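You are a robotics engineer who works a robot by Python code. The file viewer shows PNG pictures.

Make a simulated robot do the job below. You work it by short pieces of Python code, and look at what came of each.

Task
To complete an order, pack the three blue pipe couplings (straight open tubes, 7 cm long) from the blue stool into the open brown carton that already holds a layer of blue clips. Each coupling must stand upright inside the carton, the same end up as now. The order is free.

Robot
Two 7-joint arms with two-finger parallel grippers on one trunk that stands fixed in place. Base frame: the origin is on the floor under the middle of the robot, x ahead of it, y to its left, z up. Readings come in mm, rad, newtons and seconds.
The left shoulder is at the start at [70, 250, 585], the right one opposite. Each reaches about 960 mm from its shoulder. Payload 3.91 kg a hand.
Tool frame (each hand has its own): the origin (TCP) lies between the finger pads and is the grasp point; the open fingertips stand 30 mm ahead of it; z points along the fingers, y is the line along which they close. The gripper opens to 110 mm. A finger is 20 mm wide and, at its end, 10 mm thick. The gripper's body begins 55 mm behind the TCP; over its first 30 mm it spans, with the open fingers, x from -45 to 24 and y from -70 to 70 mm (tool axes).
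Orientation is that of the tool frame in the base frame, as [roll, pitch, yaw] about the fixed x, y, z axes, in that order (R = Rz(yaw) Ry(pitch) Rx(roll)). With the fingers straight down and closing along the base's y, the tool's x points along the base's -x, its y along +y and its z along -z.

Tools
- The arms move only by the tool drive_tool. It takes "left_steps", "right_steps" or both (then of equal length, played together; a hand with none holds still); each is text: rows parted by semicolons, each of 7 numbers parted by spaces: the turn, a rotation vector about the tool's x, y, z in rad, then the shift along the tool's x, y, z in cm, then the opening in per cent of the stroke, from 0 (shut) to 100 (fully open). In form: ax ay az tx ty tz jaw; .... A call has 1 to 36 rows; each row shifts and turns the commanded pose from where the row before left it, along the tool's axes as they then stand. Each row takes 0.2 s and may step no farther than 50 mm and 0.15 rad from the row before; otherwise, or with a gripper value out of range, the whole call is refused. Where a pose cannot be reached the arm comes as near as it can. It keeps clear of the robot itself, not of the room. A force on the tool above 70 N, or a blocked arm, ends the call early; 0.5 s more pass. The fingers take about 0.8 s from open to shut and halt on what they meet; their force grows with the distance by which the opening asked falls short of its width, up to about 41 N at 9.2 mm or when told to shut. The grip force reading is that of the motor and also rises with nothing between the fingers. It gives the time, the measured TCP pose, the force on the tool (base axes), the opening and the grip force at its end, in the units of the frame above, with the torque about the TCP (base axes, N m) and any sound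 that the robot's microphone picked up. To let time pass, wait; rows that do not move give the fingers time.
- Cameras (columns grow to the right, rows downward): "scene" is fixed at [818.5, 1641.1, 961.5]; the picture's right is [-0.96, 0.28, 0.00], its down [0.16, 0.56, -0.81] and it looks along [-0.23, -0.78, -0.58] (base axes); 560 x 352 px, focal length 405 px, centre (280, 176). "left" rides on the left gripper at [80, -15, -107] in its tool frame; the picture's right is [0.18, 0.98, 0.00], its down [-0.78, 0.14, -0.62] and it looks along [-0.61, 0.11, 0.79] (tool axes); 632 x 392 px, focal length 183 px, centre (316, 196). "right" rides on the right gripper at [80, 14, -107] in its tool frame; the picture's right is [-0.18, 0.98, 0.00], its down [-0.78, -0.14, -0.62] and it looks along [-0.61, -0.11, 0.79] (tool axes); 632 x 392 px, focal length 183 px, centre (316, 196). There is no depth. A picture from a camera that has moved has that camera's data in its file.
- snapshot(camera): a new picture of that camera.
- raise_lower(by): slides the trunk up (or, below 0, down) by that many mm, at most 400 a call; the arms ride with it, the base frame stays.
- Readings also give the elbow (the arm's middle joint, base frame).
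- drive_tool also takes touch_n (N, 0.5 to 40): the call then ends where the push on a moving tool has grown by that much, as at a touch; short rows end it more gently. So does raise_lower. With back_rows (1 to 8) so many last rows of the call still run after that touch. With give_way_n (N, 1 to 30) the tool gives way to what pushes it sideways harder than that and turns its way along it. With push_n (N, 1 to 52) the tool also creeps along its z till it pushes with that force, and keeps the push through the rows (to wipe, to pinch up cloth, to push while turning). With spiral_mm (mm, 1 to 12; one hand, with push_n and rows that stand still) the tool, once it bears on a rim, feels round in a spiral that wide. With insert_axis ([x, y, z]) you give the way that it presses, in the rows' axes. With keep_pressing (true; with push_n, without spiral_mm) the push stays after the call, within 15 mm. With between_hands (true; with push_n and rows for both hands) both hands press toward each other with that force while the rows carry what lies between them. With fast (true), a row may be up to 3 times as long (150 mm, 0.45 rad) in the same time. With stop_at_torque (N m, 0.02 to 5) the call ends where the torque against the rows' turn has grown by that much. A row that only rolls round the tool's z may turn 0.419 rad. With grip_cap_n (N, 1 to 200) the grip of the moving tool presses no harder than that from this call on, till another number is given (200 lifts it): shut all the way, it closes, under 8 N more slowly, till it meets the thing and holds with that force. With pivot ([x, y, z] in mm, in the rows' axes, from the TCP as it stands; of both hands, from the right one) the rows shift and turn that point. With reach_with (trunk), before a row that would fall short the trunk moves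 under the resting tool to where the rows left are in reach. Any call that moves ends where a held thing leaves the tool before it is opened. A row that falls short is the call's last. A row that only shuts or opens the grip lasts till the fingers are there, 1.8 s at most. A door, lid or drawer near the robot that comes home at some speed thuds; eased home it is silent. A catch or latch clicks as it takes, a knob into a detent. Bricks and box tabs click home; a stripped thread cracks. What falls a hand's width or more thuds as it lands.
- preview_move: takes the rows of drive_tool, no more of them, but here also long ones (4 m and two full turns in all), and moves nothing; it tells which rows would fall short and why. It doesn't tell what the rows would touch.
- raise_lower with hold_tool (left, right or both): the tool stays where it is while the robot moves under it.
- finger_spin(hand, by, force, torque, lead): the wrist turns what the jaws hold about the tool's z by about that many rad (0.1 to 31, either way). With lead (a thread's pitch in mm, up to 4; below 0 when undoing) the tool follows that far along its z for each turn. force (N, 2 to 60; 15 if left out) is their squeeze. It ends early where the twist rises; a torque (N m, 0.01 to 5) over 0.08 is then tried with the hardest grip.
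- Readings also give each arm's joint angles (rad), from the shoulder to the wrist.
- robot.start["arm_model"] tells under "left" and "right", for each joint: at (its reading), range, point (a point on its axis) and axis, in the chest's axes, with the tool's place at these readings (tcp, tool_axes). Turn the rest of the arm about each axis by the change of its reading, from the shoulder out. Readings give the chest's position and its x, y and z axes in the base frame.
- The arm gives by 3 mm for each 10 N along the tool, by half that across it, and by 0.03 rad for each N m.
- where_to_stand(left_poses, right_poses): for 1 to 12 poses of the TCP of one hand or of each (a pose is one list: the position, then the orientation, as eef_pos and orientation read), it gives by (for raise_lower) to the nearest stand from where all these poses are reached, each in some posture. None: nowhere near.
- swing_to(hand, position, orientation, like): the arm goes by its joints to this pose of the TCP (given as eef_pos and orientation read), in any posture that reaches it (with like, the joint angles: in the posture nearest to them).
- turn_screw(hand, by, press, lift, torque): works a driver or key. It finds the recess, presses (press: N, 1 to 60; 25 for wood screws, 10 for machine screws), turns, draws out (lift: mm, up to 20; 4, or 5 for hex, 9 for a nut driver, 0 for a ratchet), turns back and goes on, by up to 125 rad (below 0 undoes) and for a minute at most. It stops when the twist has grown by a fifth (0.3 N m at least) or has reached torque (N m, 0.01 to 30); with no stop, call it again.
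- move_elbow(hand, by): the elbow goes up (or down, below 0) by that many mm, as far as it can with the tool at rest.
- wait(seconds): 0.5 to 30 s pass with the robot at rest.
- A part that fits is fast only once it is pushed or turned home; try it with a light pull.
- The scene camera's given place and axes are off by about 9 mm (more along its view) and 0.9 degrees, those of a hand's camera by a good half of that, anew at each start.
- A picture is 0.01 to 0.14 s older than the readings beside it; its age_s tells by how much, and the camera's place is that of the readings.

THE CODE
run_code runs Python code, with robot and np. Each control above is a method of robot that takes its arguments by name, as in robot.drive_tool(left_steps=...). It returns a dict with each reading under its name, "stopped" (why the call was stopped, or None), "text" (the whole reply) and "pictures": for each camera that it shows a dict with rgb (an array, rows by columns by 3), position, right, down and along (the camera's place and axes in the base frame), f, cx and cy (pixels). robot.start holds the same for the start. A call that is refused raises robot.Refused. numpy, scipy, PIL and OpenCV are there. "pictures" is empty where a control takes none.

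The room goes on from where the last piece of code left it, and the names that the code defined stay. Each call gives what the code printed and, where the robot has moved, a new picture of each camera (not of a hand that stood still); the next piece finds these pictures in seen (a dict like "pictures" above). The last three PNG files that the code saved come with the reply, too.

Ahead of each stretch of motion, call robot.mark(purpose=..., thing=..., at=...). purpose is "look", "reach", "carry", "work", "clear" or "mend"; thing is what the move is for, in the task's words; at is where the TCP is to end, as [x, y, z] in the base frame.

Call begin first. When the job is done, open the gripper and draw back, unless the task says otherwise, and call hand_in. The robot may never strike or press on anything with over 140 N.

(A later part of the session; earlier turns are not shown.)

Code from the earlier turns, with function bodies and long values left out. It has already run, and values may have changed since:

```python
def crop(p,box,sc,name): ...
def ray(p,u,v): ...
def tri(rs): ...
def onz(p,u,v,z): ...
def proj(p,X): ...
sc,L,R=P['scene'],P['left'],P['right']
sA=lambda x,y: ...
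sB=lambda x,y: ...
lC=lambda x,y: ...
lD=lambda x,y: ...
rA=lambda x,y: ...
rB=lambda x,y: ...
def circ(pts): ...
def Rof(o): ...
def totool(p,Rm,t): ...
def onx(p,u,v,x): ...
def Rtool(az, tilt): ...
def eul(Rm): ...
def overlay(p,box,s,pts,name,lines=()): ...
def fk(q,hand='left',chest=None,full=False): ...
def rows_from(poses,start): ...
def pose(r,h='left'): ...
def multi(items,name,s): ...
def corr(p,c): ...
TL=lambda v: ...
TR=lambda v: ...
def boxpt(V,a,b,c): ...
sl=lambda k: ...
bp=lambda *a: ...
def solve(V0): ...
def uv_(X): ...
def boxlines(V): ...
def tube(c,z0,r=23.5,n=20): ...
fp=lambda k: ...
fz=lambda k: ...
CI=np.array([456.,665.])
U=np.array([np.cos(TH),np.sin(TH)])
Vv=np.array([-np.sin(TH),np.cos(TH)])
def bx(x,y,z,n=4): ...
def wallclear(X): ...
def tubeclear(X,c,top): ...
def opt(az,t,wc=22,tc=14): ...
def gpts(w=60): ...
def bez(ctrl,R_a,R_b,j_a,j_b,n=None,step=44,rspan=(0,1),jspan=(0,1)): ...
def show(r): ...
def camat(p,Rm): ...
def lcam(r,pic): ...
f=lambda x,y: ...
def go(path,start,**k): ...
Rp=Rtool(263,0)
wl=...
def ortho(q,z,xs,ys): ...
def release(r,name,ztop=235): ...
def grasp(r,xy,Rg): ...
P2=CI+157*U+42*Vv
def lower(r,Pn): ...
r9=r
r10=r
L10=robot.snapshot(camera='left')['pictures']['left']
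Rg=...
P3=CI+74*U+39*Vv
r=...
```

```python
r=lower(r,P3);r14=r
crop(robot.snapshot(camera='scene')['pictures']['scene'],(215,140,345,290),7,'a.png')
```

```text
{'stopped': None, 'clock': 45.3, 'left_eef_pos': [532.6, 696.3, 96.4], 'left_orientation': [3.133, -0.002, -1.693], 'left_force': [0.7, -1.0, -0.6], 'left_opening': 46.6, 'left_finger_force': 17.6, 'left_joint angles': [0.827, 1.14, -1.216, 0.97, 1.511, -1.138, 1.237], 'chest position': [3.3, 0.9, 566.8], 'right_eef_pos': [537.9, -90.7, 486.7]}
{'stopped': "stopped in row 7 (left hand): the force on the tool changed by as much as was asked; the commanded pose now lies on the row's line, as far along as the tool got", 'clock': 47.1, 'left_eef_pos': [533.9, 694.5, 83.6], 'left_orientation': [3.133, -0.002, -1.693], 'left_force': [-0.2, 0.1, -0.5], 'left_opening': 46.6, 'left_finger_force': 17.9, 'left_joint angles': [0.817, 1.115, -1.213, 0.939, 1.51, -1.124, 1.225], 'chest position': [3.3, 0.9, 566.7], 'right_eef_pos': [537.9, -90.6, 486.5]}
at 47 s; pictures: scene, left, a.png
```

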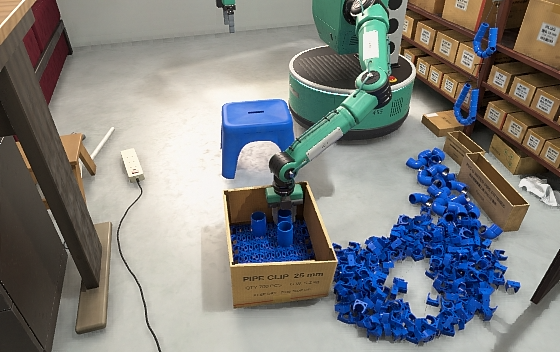

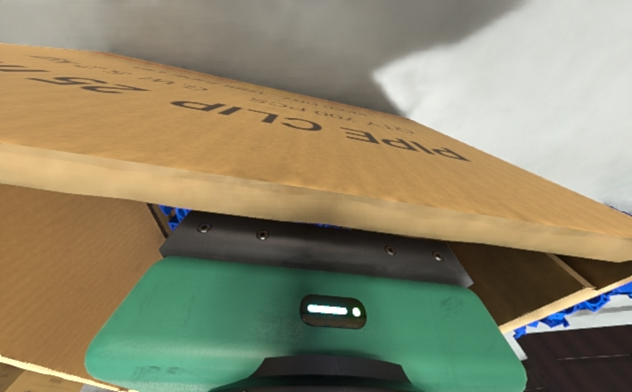

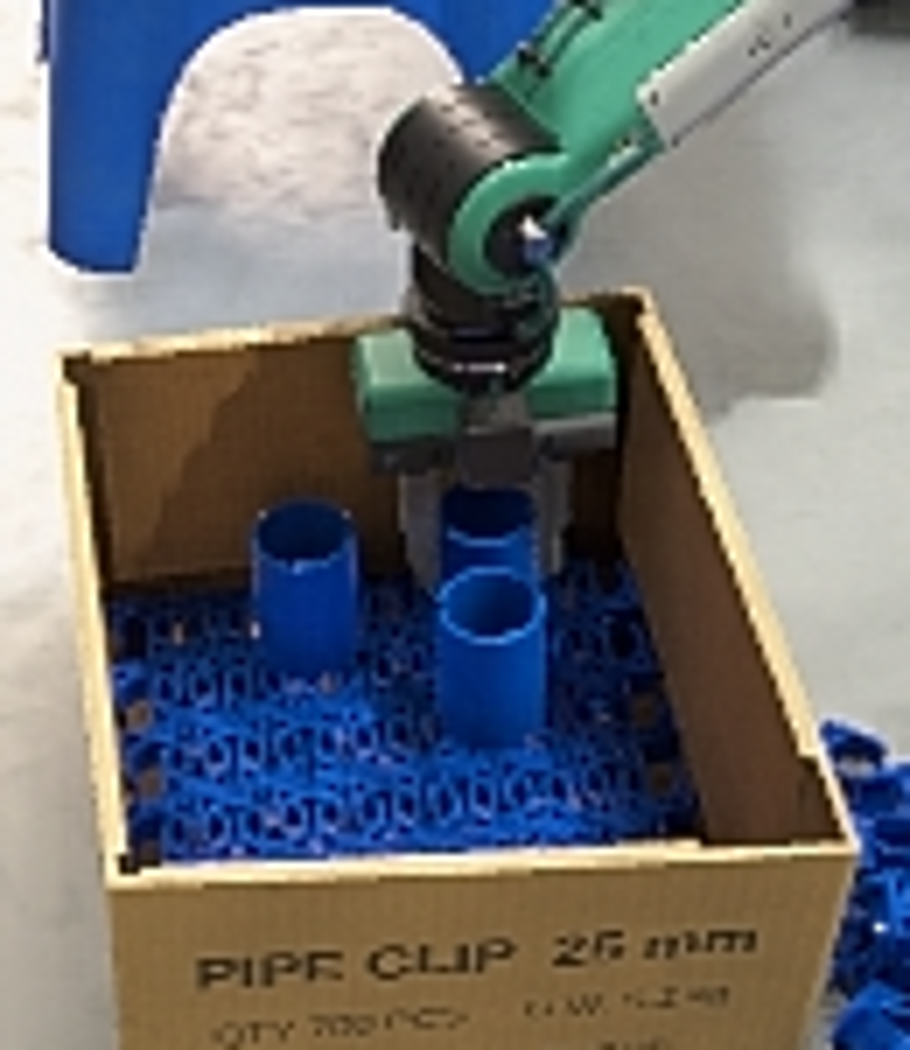

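```python
st=pose(r);up=np.array([*st[0][:2],340.])
robot.mark(purpose='clear',thing='third blue pipe coupling',at=up.tolist())
r=go([(st[0],st[1],55)]+bez([st[0],up],st[1],st[1],55,100,step=40,jspan=(.5,1)),st);show(r)
Lf=robot.snapshot(camera='left')['pictures']['left'];Sf=robot.snapshot(camera='scene')['pictures']['scene']
overlay(lcam(r,Lf),(250,75,380,175),8,[tube((550,755.3),87),tube(r9['left_eef_pos'][:2],87),tube(r14['left_eef_pos'][:2],87)],'a.png')
multi([(sc,(205,80,355,315)),(Sf,(205,80,355,315))],'b.png',4)
```

```text
{'stopped': None, 'clock': 49.8, 'left_eef_pos': [532.6, 694.4, 340.9], 'left_orientation': [3.133, 0.001, -1.687], 'left_force': [-0.6, -0.3, -0.2], 'left_opening': 109.9, 'left_finger_force': 0.1, 'left_joint angles': [1.122, 1.358, -1.087, 1.283, 1.466, -1.59, 1.356], 'chest position': [2.5, 1.3, 567.0], 'right_eef_pos': [537.9, -90.6, 486.6]}
at 50 s; pictures: scene, left, a.png, b.png
```

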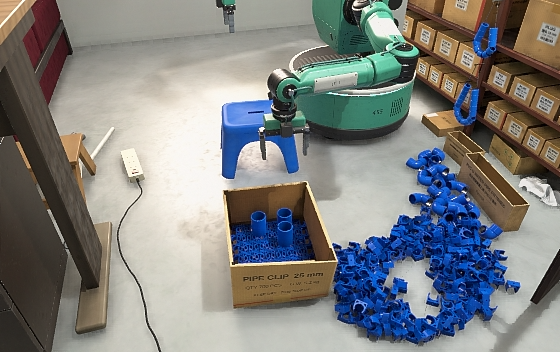

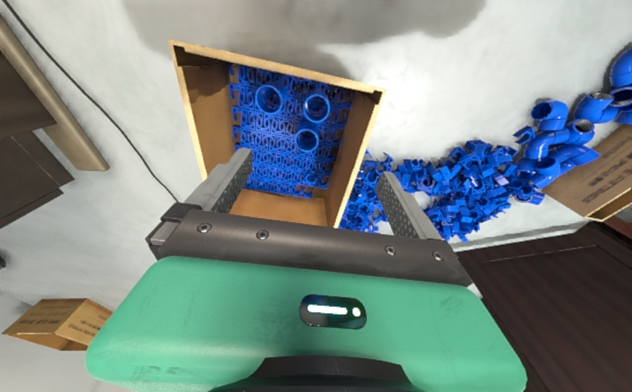

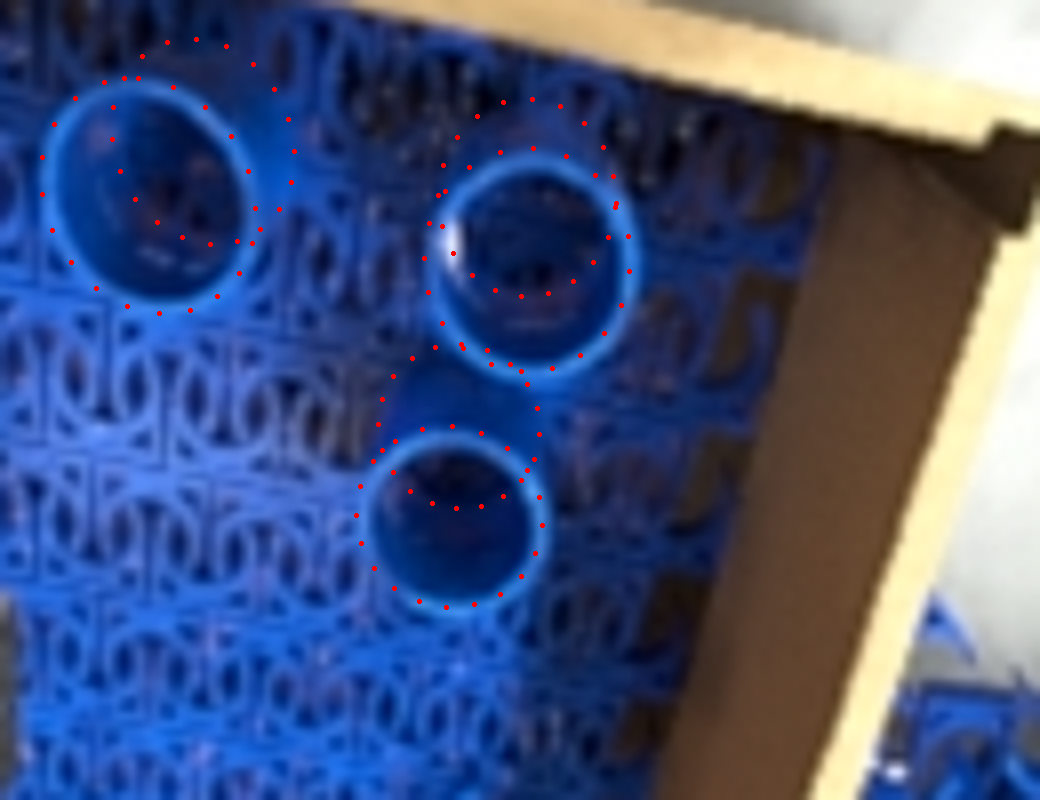

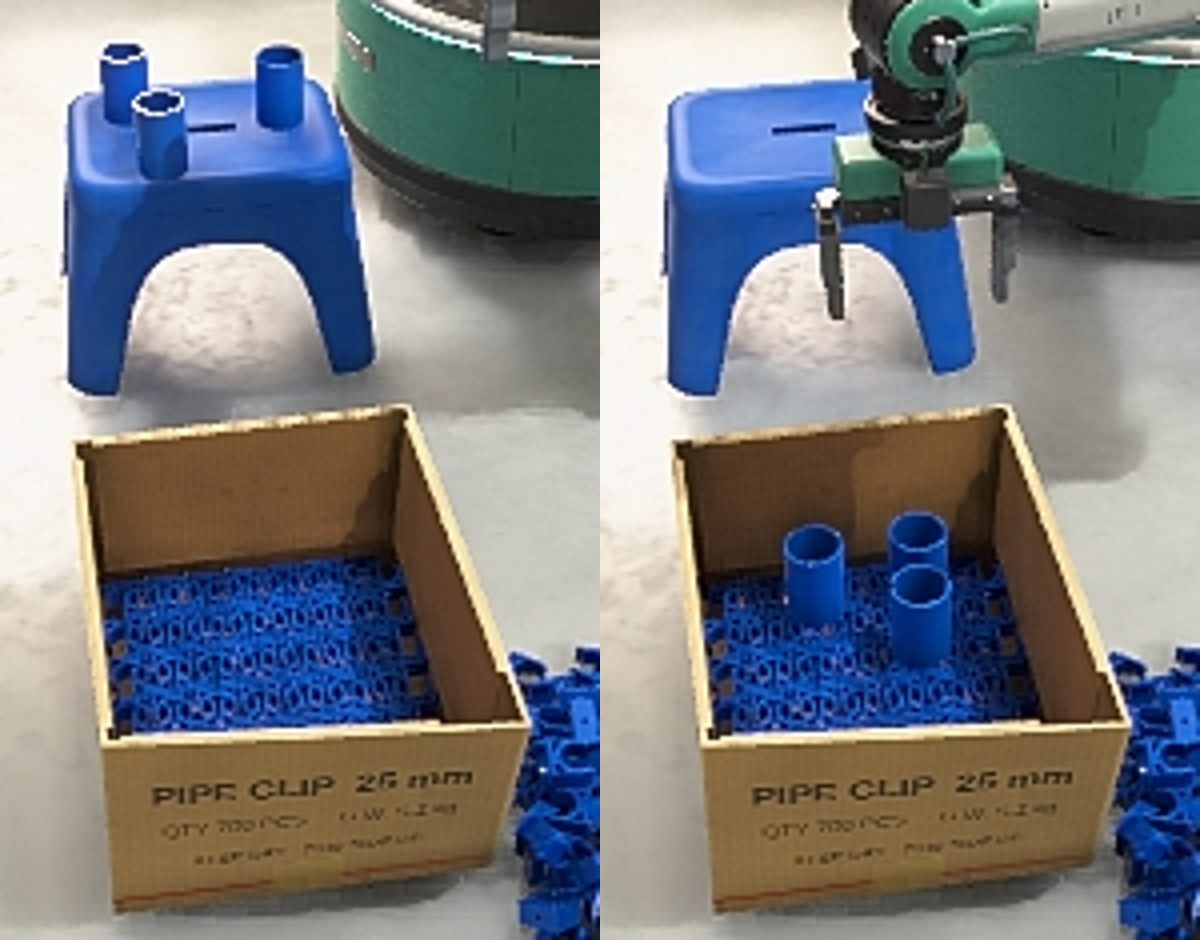

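Request:
hand_in()

```text
Handed in.
```

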